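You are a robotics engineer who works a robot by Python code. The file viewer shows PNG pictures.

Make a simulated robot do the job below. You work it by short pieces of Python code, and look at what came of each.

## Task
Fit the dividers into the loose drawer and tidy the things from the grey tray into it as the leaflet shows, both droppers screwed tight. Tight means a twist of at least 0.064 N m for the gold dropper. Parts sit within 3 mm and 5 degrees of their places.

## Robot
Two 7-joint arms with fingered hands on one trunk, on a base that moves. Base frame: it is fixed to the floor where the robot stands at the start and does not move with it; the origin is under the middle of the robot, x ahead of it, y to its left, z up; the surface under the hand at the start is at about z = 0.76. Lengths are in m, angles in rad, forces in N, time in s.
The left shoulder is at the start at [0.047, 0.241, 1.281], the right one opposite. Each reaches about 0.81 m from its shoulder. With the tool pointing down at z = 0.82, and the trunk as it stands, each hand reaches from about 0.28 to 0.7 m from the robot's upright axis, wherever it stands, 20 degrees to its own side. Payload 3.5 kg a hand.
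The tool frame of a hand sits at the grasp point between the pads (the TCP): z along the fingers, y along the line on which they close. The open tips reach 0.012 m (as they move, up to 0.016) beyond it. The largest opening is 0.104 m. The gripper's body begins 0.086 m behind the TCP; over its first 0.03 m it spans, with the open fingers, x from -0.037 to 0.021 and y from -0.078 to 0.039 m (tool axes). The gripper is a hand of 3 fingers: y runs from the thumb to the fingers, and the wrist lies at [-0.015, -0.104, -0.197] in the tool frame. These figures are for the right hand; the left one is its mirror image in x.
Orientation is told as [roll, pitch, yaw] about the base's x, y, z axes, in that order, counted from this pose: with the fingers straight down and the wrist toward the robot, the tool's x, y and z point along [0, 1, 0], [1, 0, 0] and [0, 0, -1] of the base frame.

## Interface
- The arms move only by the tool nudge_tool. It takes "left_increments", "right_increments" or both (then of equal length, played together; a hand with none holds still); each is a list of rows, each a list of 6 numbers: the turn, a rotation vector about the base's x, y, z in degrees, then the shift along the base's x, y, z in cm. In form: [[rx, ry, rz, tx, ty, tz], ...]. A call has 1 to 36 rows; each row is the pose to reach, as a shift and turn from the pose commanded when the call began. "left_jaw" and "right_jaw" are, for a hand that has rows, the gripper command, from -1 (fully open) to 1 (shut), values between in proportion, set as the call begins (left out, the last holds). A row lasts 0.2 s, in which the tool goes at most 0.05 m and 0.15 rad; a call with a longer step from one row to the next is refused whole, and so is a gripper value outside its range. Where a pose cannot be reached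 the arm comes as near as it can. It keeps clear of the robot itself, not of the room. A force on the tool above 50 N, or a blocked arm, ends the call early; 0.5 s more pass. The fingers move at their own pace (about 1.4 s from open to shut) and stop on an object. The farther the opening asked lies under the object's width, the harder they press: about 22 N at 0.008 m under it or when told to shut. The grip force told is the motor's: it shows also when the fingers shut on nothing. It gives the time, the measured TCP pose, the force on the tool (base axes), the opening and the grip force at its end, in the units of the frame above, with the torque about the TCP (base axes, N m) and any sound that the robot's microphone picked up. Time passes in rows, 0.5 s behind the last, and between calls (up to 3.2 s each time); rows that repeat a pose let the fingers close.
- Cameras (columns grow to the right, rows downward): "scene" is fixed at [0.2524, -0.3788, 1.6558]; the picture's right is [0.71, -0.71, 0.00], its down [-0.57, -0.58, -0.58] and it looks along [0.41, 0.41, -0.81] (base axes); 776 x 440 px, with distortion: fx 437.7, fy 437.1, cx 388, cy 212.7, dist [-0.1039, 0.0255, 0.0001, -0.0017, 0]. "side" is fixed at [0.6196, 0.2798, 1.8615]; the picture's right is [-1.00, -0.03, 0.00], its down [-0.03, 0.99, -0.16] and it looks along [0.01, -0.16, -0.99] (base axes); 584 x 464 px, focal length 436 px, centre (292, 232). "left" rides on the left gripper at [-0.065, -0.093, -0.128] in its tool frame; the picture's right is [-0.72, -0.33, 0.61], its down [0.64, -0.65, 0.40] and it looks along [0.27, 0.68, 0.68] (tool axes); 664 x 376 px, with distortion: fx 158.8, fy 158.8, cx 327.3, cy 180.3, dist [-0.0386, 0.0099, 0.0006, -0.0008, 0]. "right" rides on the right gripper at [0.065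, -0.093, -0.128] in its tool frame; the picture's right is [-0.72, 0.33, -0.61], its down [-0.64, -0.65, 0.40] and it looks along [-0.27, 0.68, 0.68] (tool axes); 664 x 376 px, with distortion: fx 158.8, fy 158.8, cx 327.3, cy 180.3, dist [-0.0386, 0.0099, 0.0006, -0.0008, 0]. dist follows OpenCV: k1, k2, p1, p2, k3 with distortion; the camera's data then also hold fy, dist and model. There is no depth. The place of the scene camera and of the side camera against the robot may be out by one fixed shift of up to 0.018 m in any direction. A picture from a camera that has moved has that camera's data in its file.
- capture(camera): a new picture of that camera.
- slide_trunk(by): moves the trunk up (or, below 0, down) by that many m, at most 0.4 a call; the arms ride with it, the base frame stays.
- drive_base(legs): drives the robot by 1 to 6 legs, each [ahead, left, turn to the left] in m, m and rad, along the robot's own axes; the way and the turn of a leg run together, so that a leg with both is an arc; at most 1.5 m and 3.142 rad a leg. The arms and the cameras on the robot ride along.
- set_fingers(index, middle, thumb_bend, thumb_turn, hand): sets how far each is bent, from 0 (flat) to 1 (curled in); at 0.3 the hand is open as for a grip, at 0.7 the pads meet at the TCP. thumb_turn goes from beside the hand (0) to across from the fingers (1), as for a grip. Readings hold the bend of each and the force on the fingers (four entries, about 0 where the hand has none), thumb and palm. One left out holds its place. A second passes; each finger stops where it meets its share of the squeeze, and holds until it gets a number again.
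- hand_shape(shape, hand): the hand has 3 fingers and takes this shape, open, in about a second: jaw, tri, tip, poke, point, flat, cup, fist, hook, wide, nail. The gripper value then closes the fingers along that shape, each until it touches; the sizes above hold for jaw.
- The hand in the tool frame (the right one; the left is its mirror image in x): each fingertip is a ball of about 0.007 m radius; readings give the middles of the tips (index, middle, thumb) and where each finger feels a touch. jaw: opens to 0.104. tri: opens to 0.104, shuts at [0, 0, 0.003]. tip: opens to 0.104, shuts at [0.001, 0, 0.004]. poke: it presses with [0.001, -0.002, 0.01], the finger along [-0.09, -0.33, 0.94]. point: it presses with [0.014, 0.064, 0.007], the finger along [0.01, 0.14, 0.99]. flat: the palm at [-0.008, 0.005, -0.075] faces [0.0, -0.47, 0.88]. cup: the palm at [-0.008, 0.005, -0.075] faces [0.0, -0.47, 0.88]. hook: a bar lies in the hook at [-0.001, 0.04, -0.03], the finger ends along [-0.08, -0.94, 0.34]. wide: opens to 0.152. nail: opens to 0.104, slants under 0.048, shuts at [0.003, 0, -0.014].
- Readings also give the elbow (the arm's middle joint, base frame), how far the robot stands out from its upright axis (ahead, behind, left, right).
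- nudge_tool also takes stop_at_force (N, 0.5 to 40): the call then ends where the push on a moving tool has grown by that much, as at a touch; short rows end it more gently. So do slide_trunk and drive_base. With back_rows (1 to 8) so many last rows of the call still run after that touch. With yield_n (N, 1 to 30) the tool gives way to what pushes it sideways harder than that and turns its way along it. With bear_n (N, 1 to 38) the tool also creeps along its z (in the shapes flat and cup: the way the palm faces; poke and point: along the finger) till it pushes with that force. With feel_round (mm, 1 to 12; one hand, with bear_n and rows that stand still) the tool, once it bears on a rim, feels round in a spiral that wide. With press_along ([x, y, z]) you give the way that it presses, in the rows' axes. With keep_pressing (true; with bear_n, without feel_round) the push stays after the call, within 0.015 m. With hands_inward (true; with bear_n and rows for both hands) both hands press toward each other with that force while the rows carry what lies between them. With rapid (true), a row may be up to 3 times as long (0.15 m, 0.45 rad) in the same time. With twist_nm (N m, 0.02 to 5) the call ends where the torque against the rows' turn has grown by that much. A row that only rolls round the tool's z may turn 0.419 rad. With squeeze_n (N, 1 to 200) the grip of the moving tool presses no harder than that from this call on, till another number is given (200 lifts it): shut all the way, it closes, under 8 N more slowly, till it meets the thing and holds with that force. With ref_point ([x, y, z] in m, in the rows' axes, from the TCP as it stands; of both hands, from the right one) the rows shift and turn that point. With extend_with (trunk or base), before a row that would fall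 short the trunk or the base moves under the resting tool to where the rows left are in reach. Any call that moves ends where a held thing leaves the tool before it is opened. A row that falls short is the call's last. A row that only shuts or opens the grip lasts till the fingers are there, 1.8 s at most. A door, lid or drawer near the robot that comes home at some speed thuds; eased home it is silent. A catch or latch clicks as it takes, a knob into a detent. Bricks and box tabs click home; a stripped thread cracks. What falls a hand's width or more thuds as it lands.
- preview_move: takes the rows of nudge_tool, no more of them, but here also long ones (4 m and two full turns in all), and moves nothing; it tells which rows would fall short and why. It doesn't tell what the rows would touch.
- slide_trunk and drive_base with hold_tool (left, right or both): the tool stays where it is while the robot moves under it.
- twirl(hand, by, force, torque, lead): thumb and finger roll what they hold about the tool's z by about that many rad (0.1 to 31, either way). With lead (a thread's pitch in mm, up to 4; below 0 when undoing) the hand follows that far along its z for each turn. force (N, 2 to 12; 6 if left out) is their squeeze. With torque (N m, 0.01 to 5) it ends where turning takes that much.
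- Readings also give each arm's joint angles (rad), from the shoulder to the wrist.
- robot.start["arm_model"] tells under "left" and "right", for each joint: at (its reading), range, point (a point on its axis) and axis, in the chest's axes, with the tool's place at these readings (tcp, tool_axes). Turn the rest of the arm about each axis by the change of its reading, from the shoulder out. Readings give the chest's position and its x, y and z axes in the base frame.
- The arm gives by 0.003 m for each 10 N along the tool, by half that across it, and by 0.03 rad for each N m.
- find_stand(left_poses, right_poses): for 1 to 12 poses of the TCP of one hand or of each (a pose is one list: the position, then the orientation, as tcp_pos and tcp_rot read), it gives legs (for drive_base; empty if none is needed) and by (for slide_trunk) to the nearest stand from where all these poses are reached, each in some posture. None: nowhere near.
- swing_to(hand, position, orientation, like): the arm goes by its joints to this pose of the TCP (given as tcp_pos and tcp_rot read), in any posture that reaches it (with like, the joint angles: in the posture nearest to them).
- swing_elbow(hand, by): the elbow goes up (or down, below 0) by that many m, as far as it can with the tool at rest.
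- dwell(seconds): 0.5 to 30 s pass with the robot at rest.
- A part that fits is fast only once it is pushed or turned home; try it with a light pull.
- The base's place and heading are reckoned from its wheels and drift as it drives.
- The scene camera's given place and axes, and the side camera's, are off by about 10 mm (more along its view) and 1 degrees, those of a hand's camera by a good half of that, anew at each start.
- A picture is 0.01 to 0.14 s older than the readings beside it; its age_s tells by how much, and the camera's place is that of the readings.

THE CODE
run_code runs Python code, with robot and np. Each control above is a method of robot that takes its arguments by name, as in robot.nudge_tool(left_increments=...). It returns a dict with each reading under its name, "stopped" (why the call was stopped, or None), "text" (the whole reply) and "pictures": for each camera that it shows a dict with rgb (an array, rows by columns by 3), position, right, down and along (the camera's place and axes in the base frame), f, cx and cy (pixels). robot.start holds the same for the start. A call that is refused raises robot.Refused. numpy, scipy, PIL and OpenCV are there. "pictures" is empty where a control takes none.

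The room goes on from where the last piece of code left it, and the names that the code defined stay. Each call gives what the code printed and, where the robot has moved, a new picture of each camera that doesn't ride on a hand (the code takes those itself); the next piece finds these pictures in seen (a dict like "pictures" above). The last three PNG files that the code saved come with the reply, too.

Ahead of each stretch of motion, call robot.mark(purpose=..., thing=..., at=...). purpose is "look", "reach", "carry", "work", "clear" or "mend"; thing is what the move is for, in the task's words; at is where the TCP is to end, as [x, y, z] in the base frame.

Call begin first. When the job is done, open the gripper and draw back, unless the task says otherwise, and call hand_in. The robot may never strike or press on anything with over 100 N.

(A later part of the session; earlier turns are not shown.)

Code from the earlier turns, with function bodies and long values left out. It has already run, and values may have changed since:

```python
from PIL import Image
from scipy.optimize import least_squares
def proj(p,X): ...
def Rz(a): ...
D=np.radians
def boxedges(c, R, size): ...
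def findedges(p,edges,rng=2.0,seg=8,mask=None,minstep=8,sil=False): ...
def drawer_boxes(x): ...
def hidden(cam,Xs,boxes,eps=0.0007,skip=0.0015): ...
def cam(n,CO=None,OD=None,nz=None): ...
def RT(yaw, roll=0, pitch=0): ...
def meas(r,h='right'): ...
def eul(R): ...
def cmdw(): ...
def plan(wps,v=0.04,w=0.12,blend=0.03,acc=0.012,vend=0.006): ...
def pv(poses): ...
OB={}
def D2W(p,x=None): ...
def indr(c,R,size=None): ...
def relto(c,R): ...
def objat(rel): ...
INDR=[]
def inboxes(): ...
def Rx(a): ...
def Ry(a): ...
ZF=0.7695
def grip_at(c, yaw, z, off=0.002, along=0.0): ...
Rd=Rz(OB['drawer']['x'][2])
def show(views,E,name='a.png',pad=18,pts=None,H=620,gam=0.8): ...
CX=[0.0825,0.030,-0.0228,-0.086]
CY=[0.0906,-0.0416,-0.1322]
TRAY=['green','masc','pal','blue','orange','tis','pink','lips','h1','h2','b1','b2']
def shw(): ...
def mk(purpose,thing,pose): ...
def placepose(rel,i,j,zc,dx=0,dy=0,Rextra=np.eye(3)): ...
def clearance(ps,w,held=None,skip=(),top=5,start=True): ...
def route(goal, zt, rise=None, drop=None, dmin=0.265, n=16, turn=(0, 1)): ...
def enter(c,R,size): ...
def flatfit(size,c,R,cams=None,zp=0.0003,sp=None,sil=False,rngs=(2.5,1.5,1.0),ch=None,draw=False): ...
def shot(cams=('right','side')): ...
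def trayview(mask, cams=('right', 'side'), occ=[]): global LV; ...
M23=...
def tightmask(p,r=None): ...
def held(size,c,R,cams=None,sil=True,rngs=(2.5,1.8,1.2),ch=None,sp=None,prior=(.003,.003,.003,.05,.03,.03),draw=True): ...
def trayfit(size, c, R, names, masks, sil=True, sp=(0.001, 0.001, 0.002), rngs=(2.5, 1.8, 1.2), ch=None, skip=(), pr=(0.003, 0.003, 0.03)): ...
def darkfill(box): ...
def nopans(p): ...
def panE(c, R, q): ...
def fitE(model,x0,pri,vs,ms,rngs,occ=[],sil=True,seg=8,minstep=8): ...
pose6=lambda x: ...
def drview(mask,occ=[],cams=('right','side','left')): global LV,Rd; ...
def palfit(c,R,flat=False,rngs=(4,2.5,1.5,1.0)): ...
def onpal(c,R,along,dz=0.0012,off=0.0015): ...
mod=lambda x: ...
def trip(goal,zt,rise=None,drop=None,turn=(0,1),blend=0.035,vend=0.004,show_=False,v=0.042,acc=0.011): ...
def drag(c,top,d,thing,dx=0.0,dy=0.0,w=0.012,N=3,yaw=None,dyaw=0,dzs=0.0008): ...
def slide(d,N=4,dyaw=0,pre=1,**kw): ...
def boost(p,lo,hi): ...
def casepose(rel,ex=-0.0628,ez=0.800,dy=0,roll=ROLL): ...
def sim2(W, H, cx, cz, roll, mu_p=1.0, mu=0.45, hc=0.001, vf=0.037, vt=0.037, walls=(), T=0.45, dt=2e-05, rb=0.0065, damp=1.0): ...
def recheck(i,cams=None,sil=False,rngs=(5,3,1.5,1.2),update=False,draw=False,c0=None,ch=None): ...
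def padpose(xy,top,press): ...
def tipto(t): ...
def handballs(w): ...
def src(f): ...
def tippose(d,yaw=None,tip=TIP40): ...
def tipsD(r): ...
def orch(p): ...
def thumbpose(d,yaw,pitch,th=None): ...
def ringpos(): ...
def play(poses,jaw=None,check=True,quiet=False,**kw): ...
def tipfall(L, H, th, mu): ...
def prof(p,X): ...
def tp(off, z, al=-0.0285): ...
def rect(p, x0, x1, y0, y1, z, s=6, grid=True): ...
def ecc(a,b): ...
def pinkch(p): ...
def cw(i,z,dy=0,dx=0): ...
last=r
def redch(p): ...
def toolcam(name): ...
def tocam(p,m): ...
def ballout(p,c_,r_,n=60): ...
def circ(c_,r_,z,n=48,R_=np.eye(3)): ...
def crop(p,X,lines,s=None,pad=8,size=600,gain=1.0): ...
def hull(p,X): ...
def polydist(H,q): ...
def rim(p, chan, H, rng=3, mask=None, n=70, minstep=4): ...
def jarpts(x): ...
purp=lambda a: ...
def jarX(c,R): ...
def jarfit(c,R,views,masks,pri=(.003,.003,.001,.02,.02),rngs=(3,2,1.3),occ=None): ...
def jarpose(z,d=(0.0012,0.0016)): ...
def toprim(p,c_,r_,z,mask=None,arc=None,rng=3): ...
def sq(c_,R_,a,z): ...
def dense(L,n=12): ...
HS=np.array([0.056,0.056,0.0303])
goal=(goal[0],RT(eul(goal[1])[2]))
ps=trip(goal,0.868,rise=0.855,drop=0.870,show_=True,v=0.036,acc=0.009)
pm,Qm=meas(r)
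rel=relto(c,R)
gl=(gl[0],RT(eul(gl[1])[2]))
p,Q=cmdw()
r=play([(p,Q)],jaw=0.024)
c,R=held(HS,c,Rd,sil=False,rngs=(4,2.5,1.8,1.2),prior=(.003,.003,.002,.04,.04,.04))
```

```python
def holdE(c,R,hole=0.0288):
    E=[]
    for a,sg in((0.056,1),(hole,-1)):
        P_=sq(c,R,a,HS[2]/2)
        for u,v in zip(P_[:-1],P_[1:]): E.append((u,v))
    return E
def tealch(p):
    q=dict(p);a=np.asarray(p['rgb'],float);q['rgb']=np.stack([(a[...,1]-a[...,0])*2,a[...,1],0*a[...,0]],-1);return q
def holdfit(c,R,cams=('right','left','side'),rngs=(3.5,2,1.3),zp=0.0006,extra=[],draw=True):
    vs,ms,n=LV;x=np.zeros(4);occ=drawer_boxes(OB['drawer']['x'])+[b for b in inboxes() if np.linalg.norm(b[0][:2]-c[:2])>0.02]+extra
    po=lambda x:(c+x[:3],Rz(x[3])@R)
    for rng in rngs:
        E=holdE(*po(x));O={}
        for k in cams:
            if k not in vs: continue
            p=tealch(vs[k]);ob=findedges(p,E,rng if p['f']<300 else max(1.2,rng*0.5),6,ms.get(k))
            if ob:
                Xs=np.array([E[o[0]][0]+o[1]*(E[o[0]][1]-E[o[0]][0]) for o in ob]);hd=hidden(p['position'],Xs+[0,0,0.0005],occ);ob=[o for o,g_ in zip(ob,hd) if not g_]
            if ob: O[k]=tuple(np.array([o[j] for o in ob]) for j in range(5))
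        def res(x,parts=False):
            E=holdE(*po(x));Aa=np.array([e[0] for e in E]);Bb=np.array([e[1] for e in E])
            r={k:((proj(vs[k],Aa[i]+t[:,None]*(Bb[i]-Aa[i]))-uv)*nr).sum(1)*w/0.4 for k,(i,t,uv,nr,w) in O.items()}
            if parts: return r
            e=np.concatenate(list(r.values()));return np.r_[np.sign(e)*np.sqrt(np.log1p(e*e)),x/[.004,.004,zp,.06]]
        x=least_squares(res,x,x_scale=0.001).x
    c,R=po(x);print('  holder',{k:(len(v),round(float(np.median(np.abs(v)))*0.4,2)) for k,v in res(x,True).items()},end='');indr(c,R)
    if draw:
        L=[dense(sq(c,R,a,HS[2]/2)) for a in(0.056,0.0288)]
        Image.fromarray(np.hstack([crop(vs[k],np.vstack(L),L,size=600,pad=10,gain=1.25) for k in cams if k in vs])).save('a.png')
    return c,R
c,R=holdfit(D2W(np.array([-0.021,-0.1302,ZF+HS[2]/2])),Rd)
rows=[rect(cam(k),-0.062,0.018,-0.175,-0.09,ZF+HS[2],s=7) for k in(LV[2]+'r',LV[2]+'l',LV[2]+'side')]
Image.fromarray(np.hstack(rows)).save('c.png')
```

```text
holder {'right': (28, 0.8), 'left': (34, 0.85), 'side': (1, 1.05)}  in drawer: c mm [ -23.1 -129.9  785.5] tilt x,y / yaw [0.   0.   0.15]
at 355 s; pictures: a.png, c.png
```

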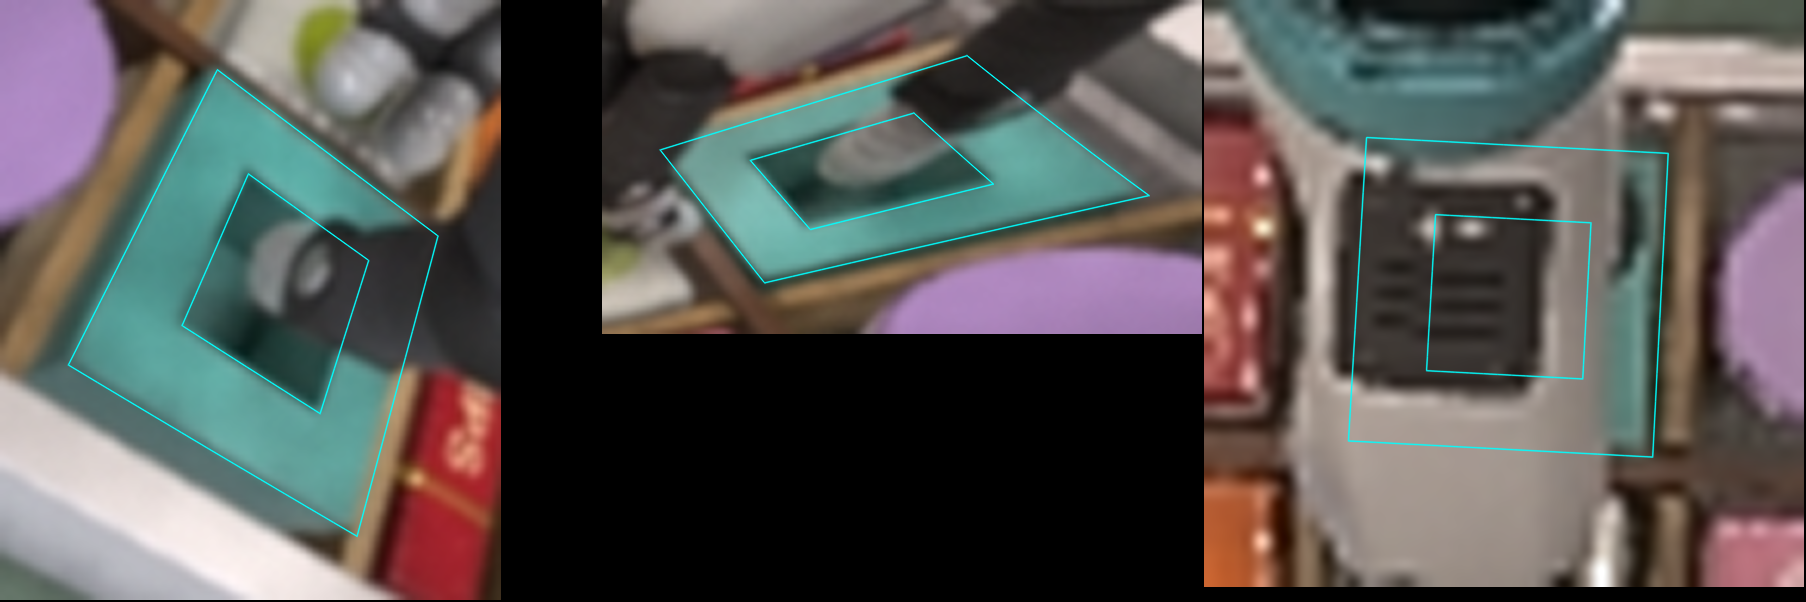

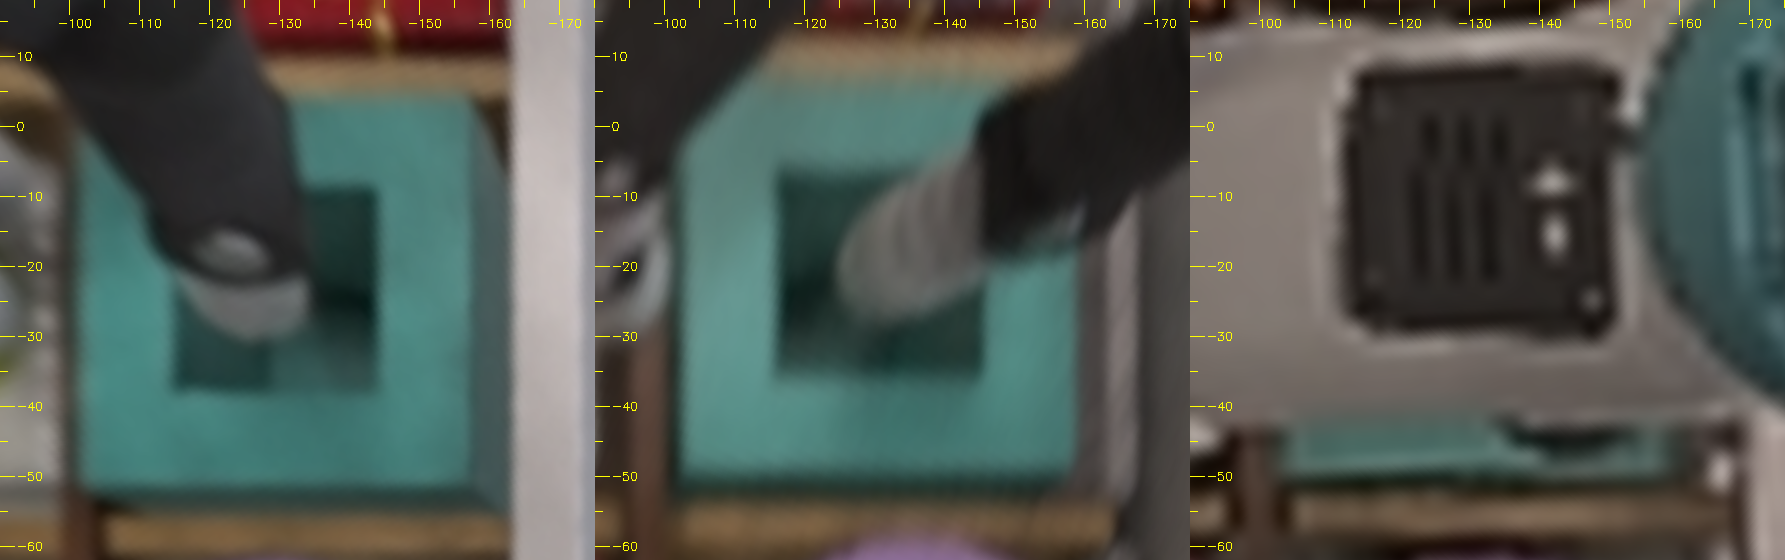

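```python
print(tipsD(last));n0=LV[2]
p,Q=cmdw();g=(p+Rd@[0.0,-0.009,-0.0005],Q);mk('mend','teal holder',g)
r=play([(p+Rd@[0,-0.004,-0.0005],Q),(p+Rd@[0,-0.007,-0.0005],Q),g]);print(tipsD(r))
vs,ms=drview(M23,occ=[(c,R,HS)])
c,R=holdfit(c,R)
rows=[rect(cam(k),-0.062,0.018,-0.175,-0.09,ZF+HS[2],s=7) for k in(LV[2]+'r',LV[2]+'l',LV[2]+'side')]
Image.fromarray(np.hstack(rows)).save('a.png')
```

```text
[[ -29.3  -91.3  805.4]
 [ -11.6  -92.3  805.3]
 [ -25.5 -130.6  806.6]]
t 355.9 stop None | W [0.6386 0.2306 0.8097] rot [-0.06  0.17 85.59] F [0.0, 0.6, -0.3]  M [0.03, 0.0, -0.02] w 0.0233 g 0.1
   tips [[0.0065, 0.0186, 0.0043], [-0.0112, 0.0185, 0.0044], [0.0006, -0.0205, 0.0033]] ff [0.0, 0.3, 0.0, 0.1, 0.0, 0.1] touch [None, [-0.0116, 0.0158, 0.0102], None]
   elbow [0.6287, -0.1433, 1.0754] q [1.068, 0.52, -1.484, 1.604, 0.948, -0.737, 0.138]
   rows 3 err mm [0.1 1.1 1.5] deg [-0.18 -0.04 -0.08]
[[ -29.2  -99.8  805.3]
 [ -11.5 -100.8  805.3]
 [ -25.3 -139.1  806.5]]
  drawer moved mm [0.03 0.01] deg 0.01 cam noise [-0.3  0.3  0.9 -0.5 -0.6 -0.1  0.   0.9 -0.7 -0.4 -0.1 -0.4]
  holder {'right': (24, 0.45), 'left': (33, 0.2), 'side': (2, 0.29)}  in drawer: c mm [ -23.4 -131.3  785.9] tilt x,y / yaw [ 0.    0.   -0.26]
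at 356 s; pictures: scene, side, a.png
```

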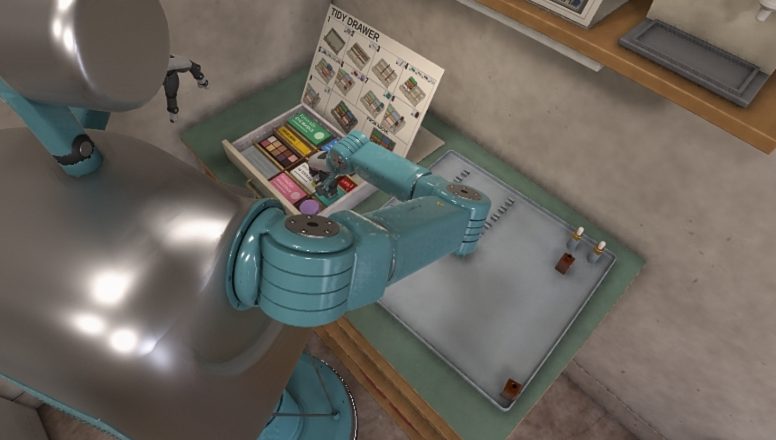

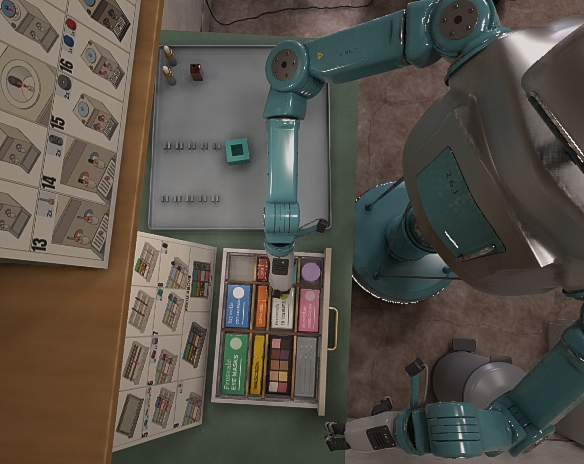

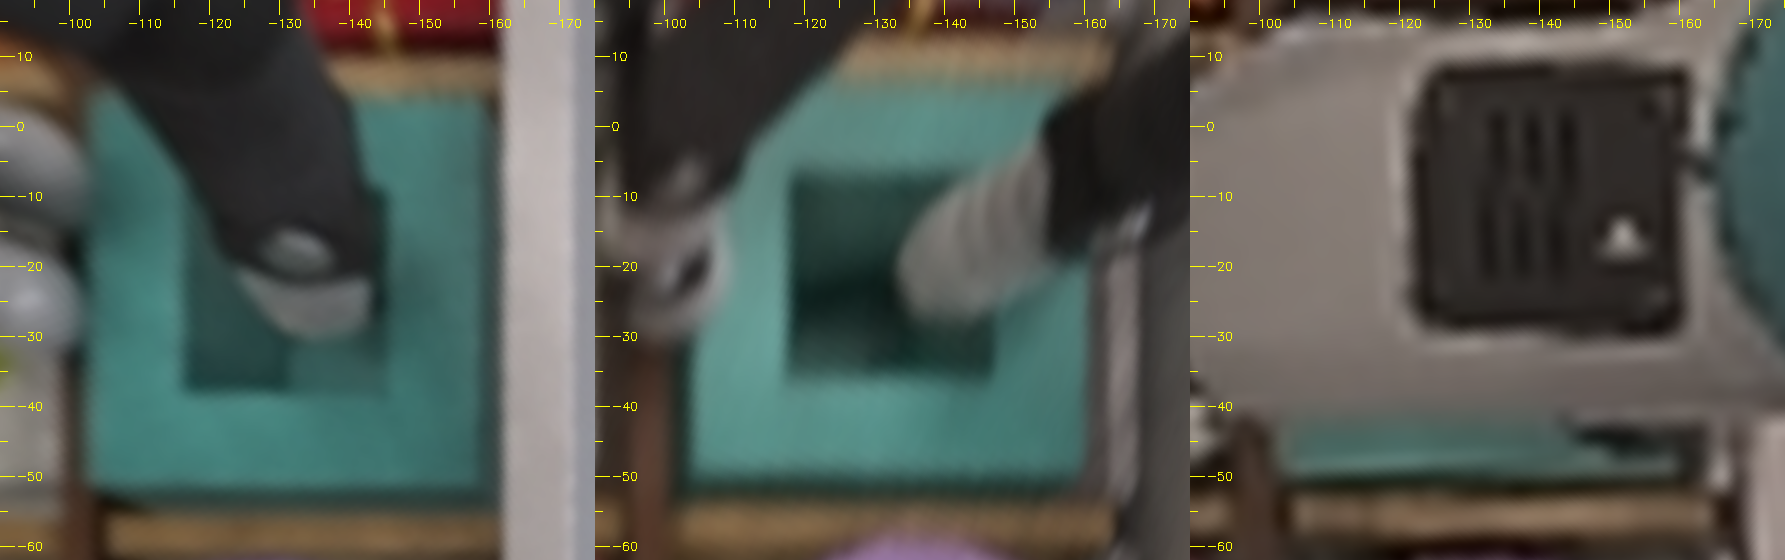

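```python
enter(D2W(np.array([-0.0228,-0.1313,ZF+HS[2]/2+0.0004])),Rd,HS);IH2=len(INDR)-1
g=grip_at((0.7695,-0.0827),99.9,0.824,off=0.022)
p,Q=cmdw();W=[(p+Rd@[0,0.002,0.012],Q)]+route(g,0.852,0.846,0.846,0.262)
ps=plan(W,v=0.042,w=0.135,blend=0.025,vend=0.004,acc=0.011);print(len(ps),pv(ps+[(g[0]-[0,0,0.03],g[1])]))
clearance(ps[1:],0.027,top=4,start=False)
mk('reach','teal holder',(g[0]-[0,0,0.03],g[1]))
r=play(ps,jaw=0.027)
vs,ms=trayview(M23,cams=('right','side'));n=LV[2]
c,R,HS_=trayfit(HS,(0.7695,-0.0827),Rz(0.1728+np.pi/2),[n+'r'],{n+'r':M23},skip=('h1',),sil=False)
show({'right':vs['right']},boxedges(c,R,HS_))
rows=[rect(cam(n+'side'),-0.125,0.06,-0.175,-0.09,0.799,s=5)]
Image.fromarray(np.hstack(rows)).save('c.png')
```

```text
13 every row is in reach
  clearance [('hand/h1', 13.6, 11), ('hand/wall3', 17.3, 1), ('hand/in15', 27.7, 1), ('hand/wall7', 30.9, 1), ('hand/leaflet', 126.4, 5)]
t 359.0 stop None | W [ 0.7662 -0.0606  0.823 ] rot [-0.29 -0.11 99.74] F [-0.3, 0.4, 0.2]  M [0.01, -0.01, 0.03] w 0.0262 g 0.0
   tips [[0.0063, 0.0204, 0.0041], [-0.0109, 0.021, 0.0042], [0.0003, -0.0209, 0.0031]] ff [0.0, 0.0, 0.0, 0.1, 0.0, 0.1] touch [None, None, None]
   elbow [0.5932, -0.3143, 1.1391] q [0.969, 1.127, -1.285, 1.398, 2.028, -0.904, -1.361]
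   rows 13 err mm [ 0.5  0.4 -1. ] deg [ 0.16 -0.26 -0.16]
odo [0.16 0.8  3.02] sd [0.56 0.54 0.87] nz [-2.2  0.7  0.4 -0.   0.1  0.1] [(152, 0.21)]
  c [769.5 -82.7 782. ] yaw 99.89 size [55.8 56.1 30. ] sd [ 0.4  0.4 10.   0.6  0.6  1. ] {'v129_r': (24, 0.04)}
at 359 s; pictures: scene, side, a.png, c.png
```

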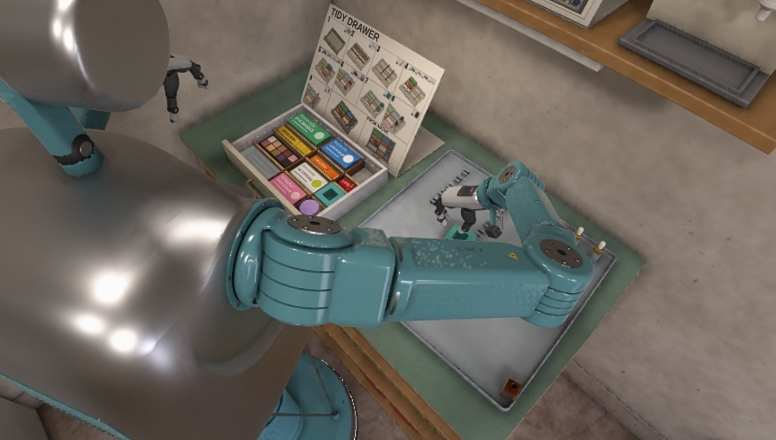

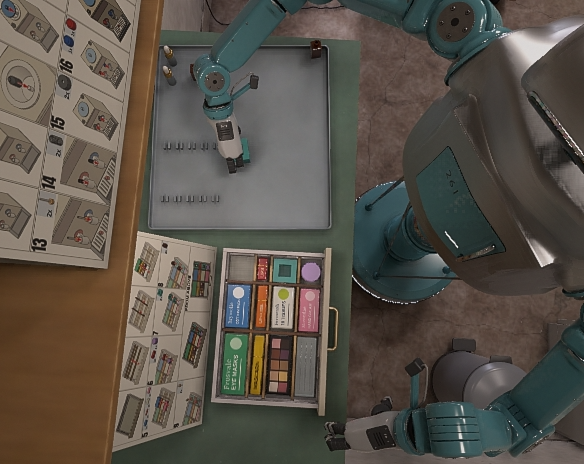

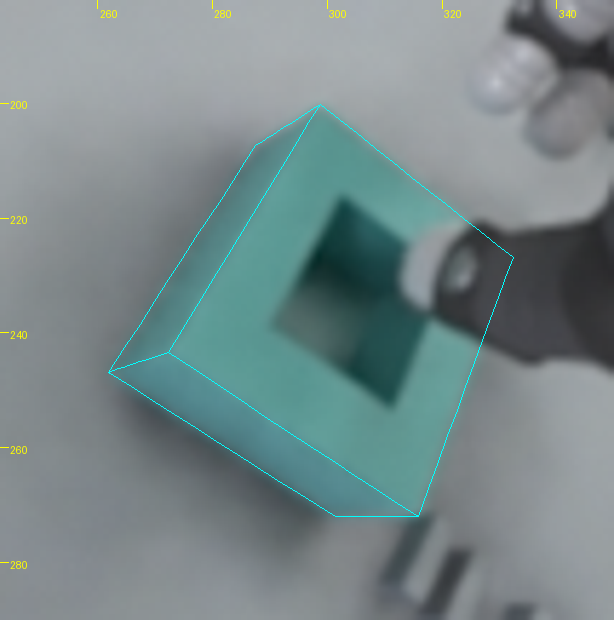

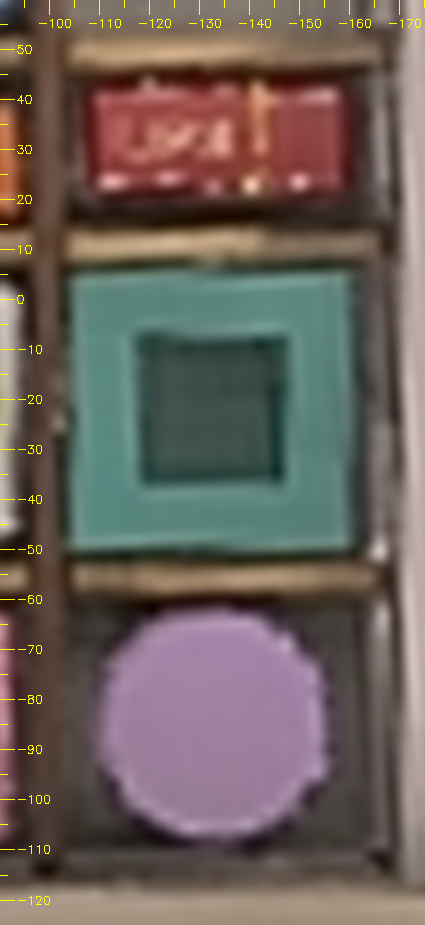

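```python
c=np.array([0.7695,-0.0827,0.7821]);R=Rz(D(99.9))
g2=grip_at(c,99.9,0.7965,off=0.0212+0.0003,along=0.0)
r=play(plan([g2],v=0.016,acc=0.007,vend=0.003))
r=play([g2]*3,jaw=0.0,squeeze_n=10)
vs,ms=trayview(M23,cams=('right','side'));n=LV[2]
c,R,_=trayfit(HS,c,R,[n+'r'],{n+'r':M23},skip=('h1',),sil=False,sp=(.0002,.0002,.0002),rngs=(4,2.5,1.8,1.2))
show({'right':vs['right']},boxedges(c,R,HS))
pm,Qm=meas(r);rel=(Qm.T@(c-pm),Qm.T@R);print(rel[0])
TRAY.remove('h1')
goal=placepose(rel,0,2,0.8215,dy=0.0005,dx=-0.0005,Rextra=Rz(np.pi/2));goal=(goal[0],RT(eul(goal[1])[2]));print(goal[0],eul(goal[1]))
ps=trip(goal,0.868,rise=0.85,drop=0.871,show_=True,v=0.038,acc=0.009)
clearance(ps,0.012,held=(rel,HS),top=7)
```

```text
t 360.0 stop None | W [ 0.7668 -0.0603  0.7989] rot [-0.29 -0.06 99.63] F [-0.3, 0.3, 0.3]  M [0.01, -0.03, 0.0] w 0.0262 g 0.0
   tips [[0.0063, 0.0204, 0.0041], [-0.0109, 0.021, 0.0042], [0.0003, -0.0209, 0.0031]] ff [0.0, 0.0, 0.0, 0.0, 0.0, 0.0] touch [None, None, None]
   elbow [0.5923, -0.3022, 1.1315] q [0.955, 1.08, -1.326, 1.319, 2.068, -0.869, -1.435]
   rows 4 err mm [1.  1.2 2.4] deg [ 0.1  -0.27 -0.27]
t 361.6 stop None | W [ 0.7668 -0.0604  0.7988] rot [-0.29 -0.06 99.63] F [-0.4, 0.7, 1.1] [0.09, -0.03, 0.33] M [0.02, 0.02, -0.01] w 0.0068 g 10.1
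   tips [[0.0069, 0.0082, 0.0049], [-0.0114, 0.0113, 0.0041], [-0.0002, -0.0135, 0.0029]] ff [7.6, 3.1, 0.1, 0.1, 10.5, 0.0] touch [[0.0054, 0.0029, 0.0051], [-0.0119, 0.0056, 0.0043], [0.0, -0.0082, 0.0028]]
   elbow [0.5923, -0.3022, 1.1315] q [0.955, 1.08, -1.326, 1.319, 2.068, -0.869, -1.435]
   rows 3 err mm [1.  1.1 2.3] deg [ 0.1  -0.27 -0.27]
odo [-0.15  0.78  2.58] sd [0.57 0.55 0.9 ] nz [-1.6  0.5 -0.2 -0.4  0.1  0.2] [(151, 0.26)]
  c [770.5 -82.4 782.2] yaw 102.5 size [56.  56.  30.3] sd [ 0.3  0.2 10.4  0.2  0.2  0.2] {'v130_r': (20, 0.39)}
[ 0.0001 -0.0223  0.0166]
[0.7457 0.2371 0.8381] [ 0.      0.     85.6963]
  dmin 0.262 rows 14 xmax 0.766 every row is in reach
[[766. -62. 805. 100.]
 [766. -62. 822. 100.]
 [765. -56. 847. 100.]
 [763. -23. 857.  98.]
 [761.  13. 863.  96.]
 [758.  50. 865.  95.]
 [756.  86. 868.  93.]
 [753. 122. 870.  91.]
 [751. 159. 873.  89.]
 [748. 195. 873.  88.]
 [746. 225. 870.  86.]
 [746. 237. 854.  86.]
 [746. 237. 842.  86.]
 [746. 237. 838.  86.]]
  clearance [('held/tray', -0.3, 1), ('held/wall3', 7.0, 13), ('held/wall1', 7.4, 14), ('held/wall7', 7.9, 14), ('held/wall4', 7.9, 14), ('held/in4', 10.4, 14), ('held/in0', 10.7, 14), ('held/leaflet', 52.4, 14)]
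at 362 s; pictures: scene, side, a.png
```

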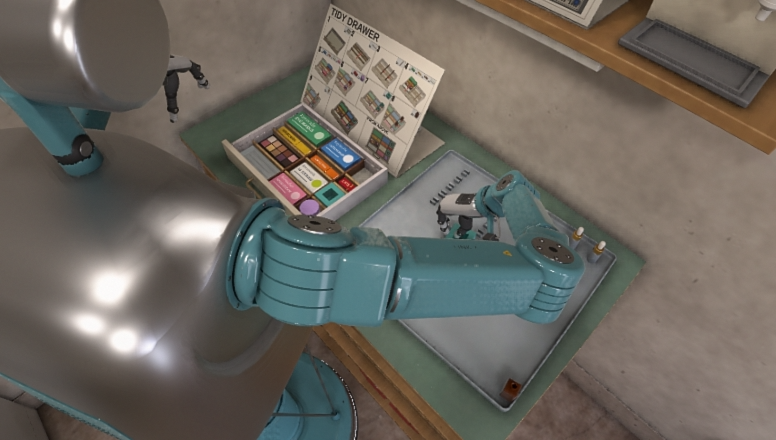

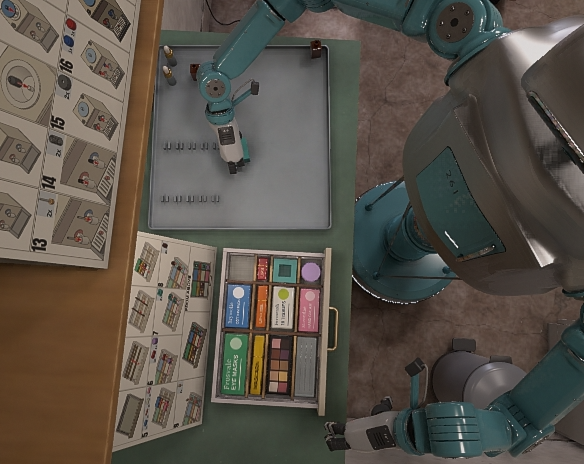

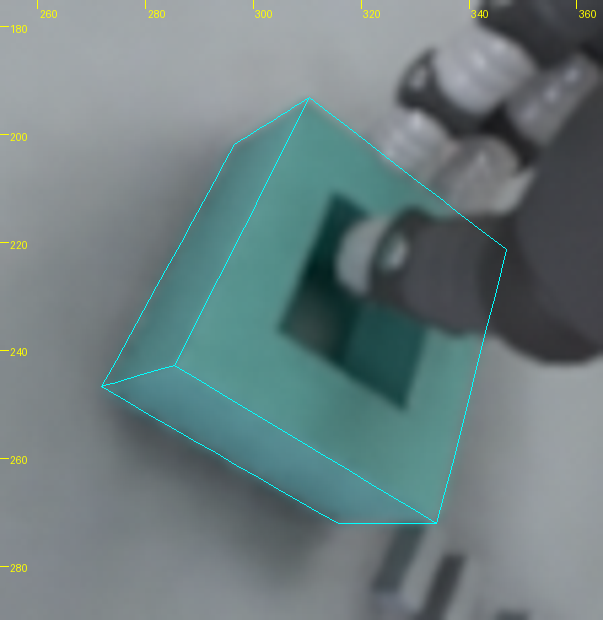

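```python
mk('carry','teal holder',placepose(rel,0,2,0.796,Rextra=Rz(np.pi/2)))
r=play(ps)
pm,Qm=meas(r);c,R=pm+Qm@rel[0],Qm@rel[1]@Rz(-np.pi/2);indr(c,R)
vs,ms=drview(M23,occ=[(c,R,HS)])
c,R=held(HS,c,R,sil=False,rngs=(4,2.5,1.8,1.2),prior=(.003,.003,.003,.06,.04,.04))
```

```text
t 364.8 stop None | W [0.7465 0.2389 0.8375] rot [ 0.11 -0.29 85.65] F [0.4, -0.2, -0.7]  M [0.03, 0.05, -0.01] w 0.0081 g 9.8
   tips [[0.0059, 0.0091, 0.0056], [-0.0115, 0.0112, 0.0028], [-0.0002, -0.0135, 0.0029]] ff [7.8, 2.5, 0.0, 0.0, 10.2, 0.0] touch [[0.0059, 0.0044, 0.0048], [-0.0123, 0.0051, 0.0027], [-0.0002, -0.0088, 0.0027]]
   elbow [0.6405, -0.1177, 1.1108] q [1.23, 0.452, -1.477, 1.204, 1.461, -0.71, -0.375]
   rows 14 err mm [ 0.8  1.8 -0.6] deg [ 0.29  0.09 -0.05]
  in drawer: c mm [  82.6 -129.8  820.8] tilt x,y / yaw [ 0.25  0.39 -0.04] 
  drawer moved mm [-0.09 -0.02] deg -0.04 cam noise [ 0.3 -1.3  1.5  0.6 -0.2 -0.1  0.3  0.8 -1.  -0.4  0.1 -0.5]
  fit {'right': (21, 0.09), 'side': (5, 0.4), 'left': (20, 0.07)} sd mm [0.3 0.1 0.3] deg [1.05 0.66 0.6 ]
  in drawer: c mm [  83.6 -131.1  823.4] tilt x,y / yaw [-2.01 -1.59 -0.82] [56.  56.  30.3]
at 365 s; pictures: scene, side, a.png
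```

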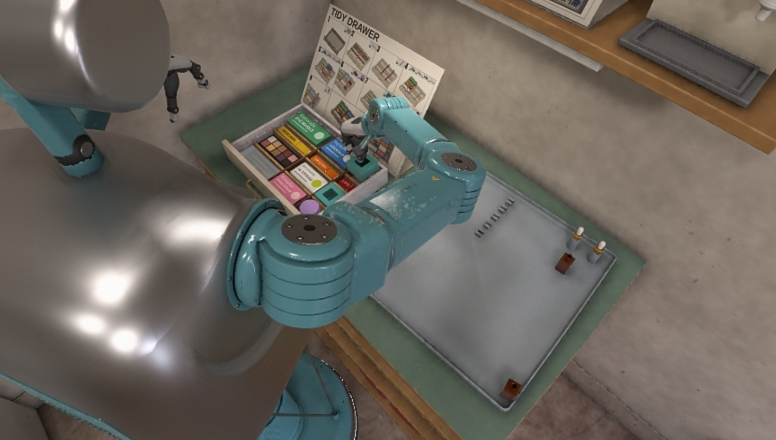

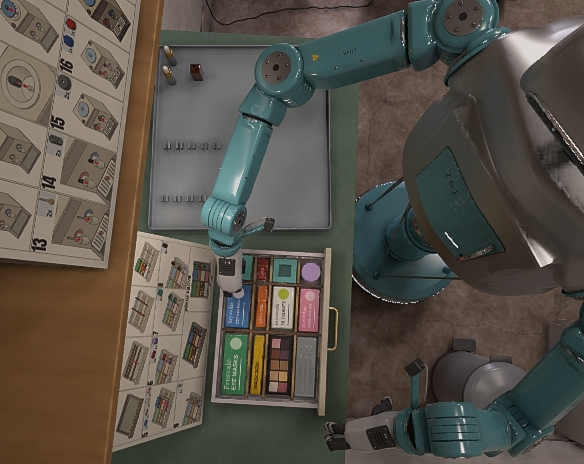

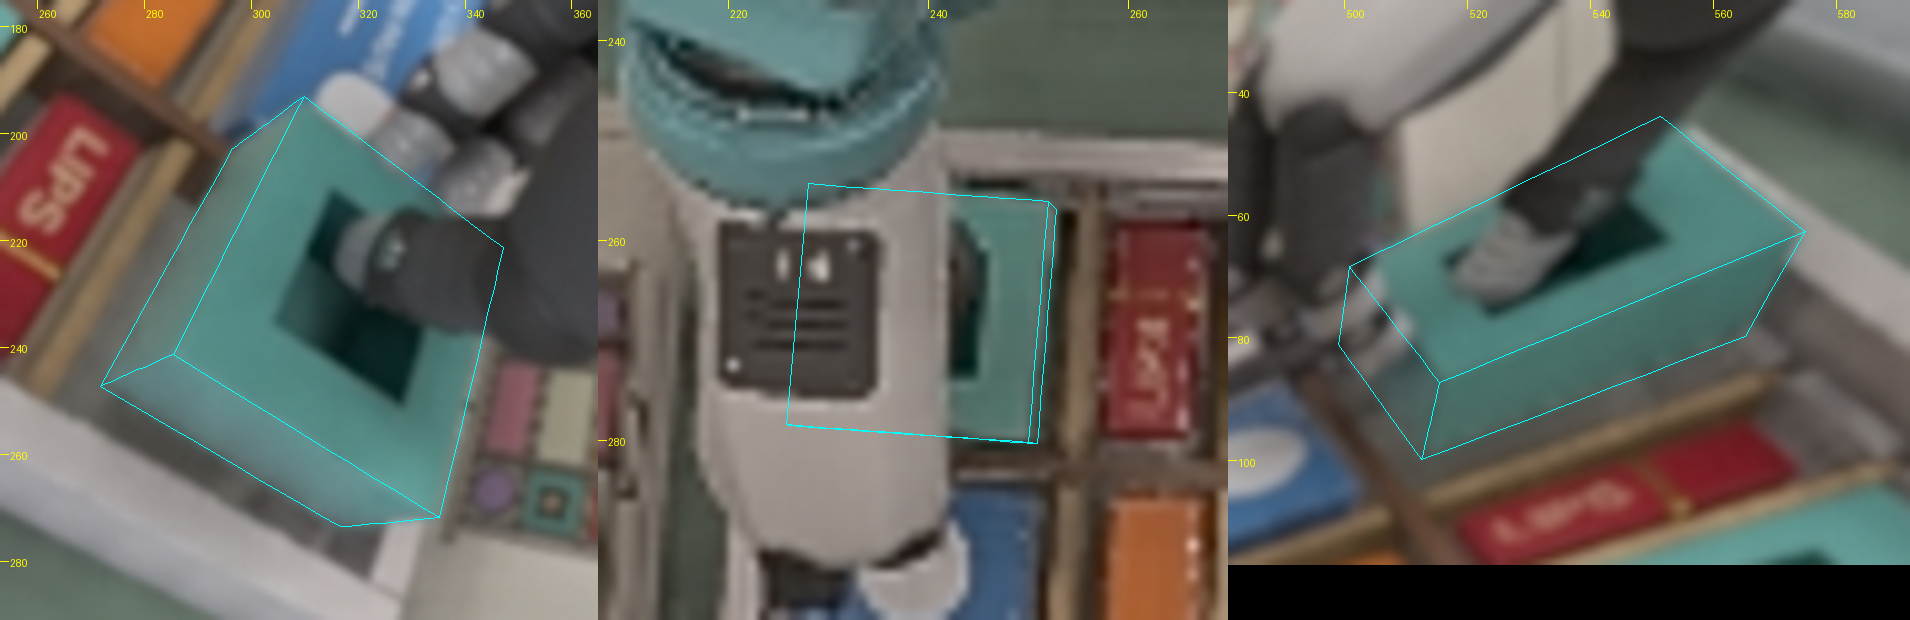

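```python
rel=relto(c,R)
Rt=Rx(-0.8)@Ry(-0.5)
g1=placepose(rel,0,2,0.808,dy=-0.0002,dx=0.0,Rextra=Rt);gl=placepose(rel,0,2,0.7955,dy=-0.0012,dx=0.0,Rextra=Rt);print(gl[0],eul(gl[1]))
ps=plan([g1,gl],v=0.009,acc=0.004,vend=0.002,blend=0.003);clearance(ps,0.01,held=(rel,HS),top=6)
r=play(ps,stop_at_force=4);print(tipsD(r))
vs,ms=drview(M23,occ=[objat(rel)+(HS,)])
c,R=held(HS,*objat(rel),sil=False,rngs=(3,1.8,1.2),prior=(.003,.003,.003,.04,.04,.04))
```

```text
[0.7445 0.2345 0.8107] [ 1.1297 -1.1742 86.537 ]
  clearance [('held/wall7', 1.2, 5), ('hand/in9', 1.6, 5), ('held/wall4', 1.9, 2), ('hand/in4', 2.1, 5), ('held/in4', 2.4, 2), ('held/in0', 2.7, 5), ('held/leaflet', 40.4, 5)]
t 366.4 stop None | W [0.745  0.235  0.8116] rot [ 0.92 -1.09 86.34] F [-0.3, 0.0, -0.8]  M [0.01, 0.04, 0.0] w 0.0081 g 9.6
   tips [[0.0059, 0.0091, 0.0056], [-0.0115, 0.0112, 0.0028], [-0.0002, -0.0135, 0.0029]] ff [7.8, 2.6, 0.0, 0.0, 10.2, 0.0] touch [[0.0045, 0.0057, 0.0035], [-0.0119, 0.0045, 0.0034], [0.0002, -0.0085, 0.003]]
   elbow [0.6351, -0.1105, 1.0961] q [1.183, 0.426, -1.48, 1.122, 1.538, -0.661, -0.497]
   rows 5 err mm [0.5 0.5 0.9] deg [-0.1  -0.21 -0.2 ]
[[  77.  -102.1  806.3]
 [  94.5 -100.7  808.8]
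 [  82.3 -124.9  808.4]]
  drawer moved mm [0.01 0.01] deg 0.06 cam noise [ 0.1 -0.7 -0.5  0.2  0.   0.1  0.3  0.8 -0.5 -0.3  0.2 -0.6]
  fit {'right': (18, 0.07), 'side': (4, 0.38), 'left': (12, 0.08)} sd mm [0.3 0.3 0.4] deg [0.72 0.6  0.52]
  in drawer: c mm [  81.4 -133.6  796. ] tilt x,y / yaw [-1.26 -1.01 -0.52] [56.  56.  30.3]
at 366 s; pictures: scene, side, a.png
```

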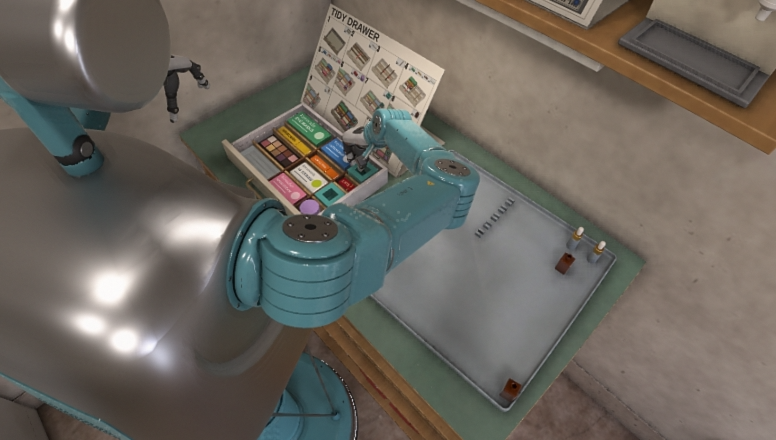

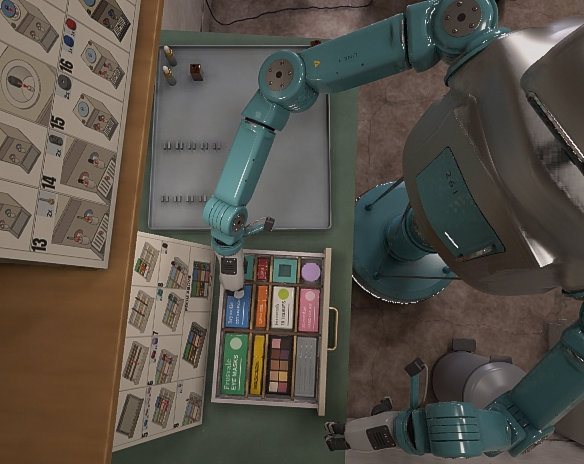

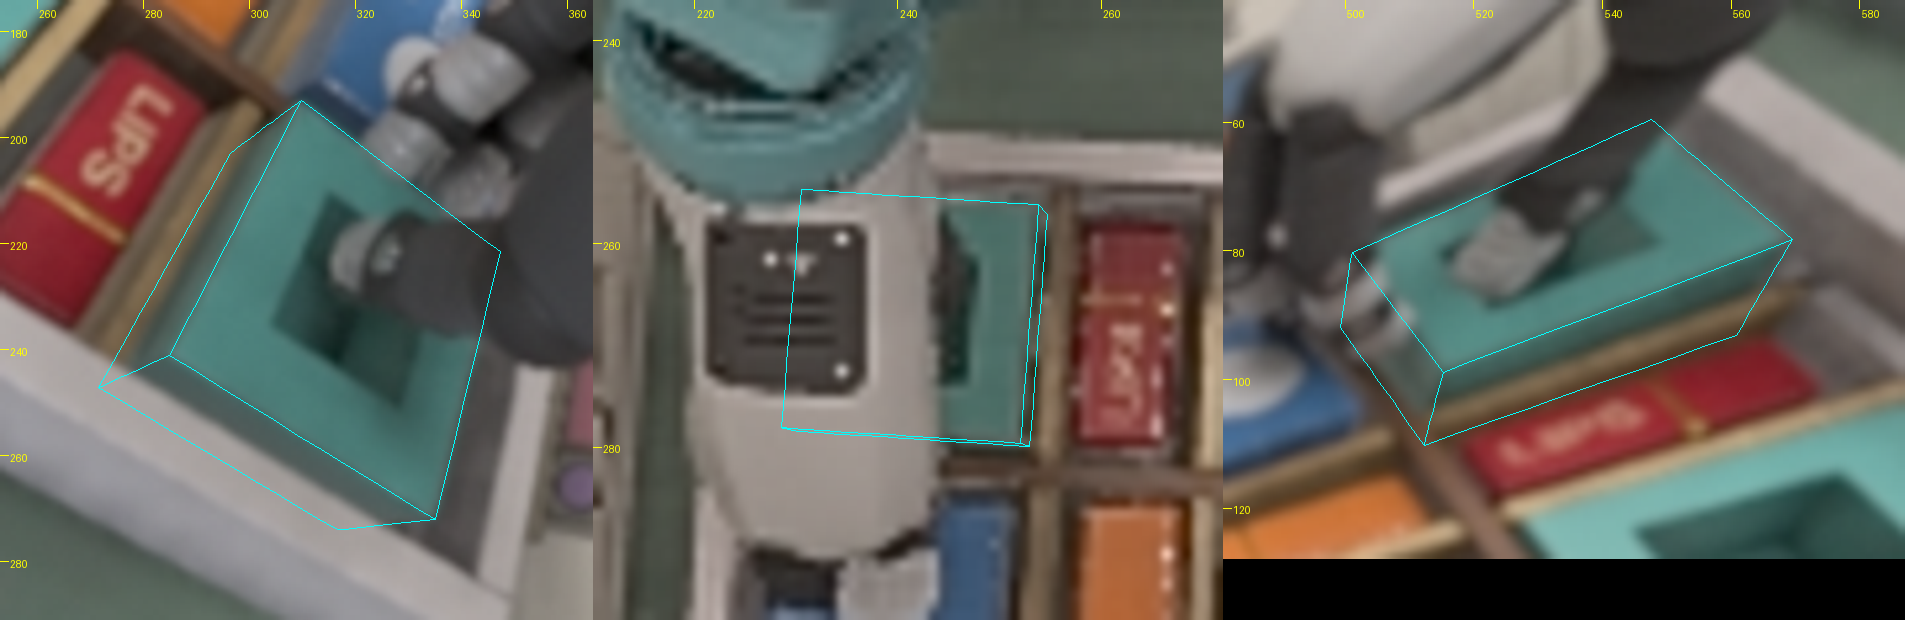

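```python
p,Q=cmdw();mk('clear','teal holder',(p+[0,0,0.03],Q))
r=play([(p,Q)],jaw=0.0185);print(tipsD(r))
c=D2W(np.array([0.082,-0.1315,ZF+HS[2]/2]))
vs,ms=drview(M23,occ=[(c,Rd,HS)])
c,R=holdfit(c,Rd)
rows=[rect(cam(k),0.042,0.122,-0.175,-0.08,ZF+HS[2]+0.0005,s=6) for k in(LV[2]+'r',LV[2]+'l',LV[2]+'side')]
Image.fromarray(np.hstack(rows)).save('c.png')
```

```text
t 367.5 stop None | W [0.7453 0.2348 0.8119] rot [ 0.92 -1.09 86.34] F [1.0, -0.1, 0.6] [-0.08, -0.14, -0.14] M [0.02, -0.01, 0.03] w 0.0179 g 0.0
   tips [[0.0061, 0.0153, 0.0043], [-0.011, 0.016, 0.0034], [0.0, -0.0177, 0.0033]] ff [0.7, 0.0, 0.0, 0.1, 0.0, 0.0] touch [[0.0066, 0.0192, 0.01], None, None]
   elbow [0.6377, -0.1082, 1.0984] q [1.185, 0.426, -1.482, 1.122, 1.536, -0.661, -0.496]
   rows 1 err mm [0.8 0.3 1.2] deg [-0.1  -0.21 -0.2 ]
[[  77.3  -96.2  808. ]
 [  94.4  -96.2  808.6]
 [  82.1 -129.4  808.3]]
  drawer moved mm [ 0.01 -0.02] deg 0.0 cam noise [ 0.1 -0.9 -0.2  0.3  0.1  0.   0.2  0.7 -0.6 -0.4  0.2 -0.6]
  holder {'right': (29, 0.44), 'left': (22, 0.27), 'side': (4, 0.85)}  in drawer: c mm [  82.2 -131.   785. ] tilt x,y / yaw [0.   0.   2.49]
at 368 s; pictures: scene, side, a.png, c.png
```

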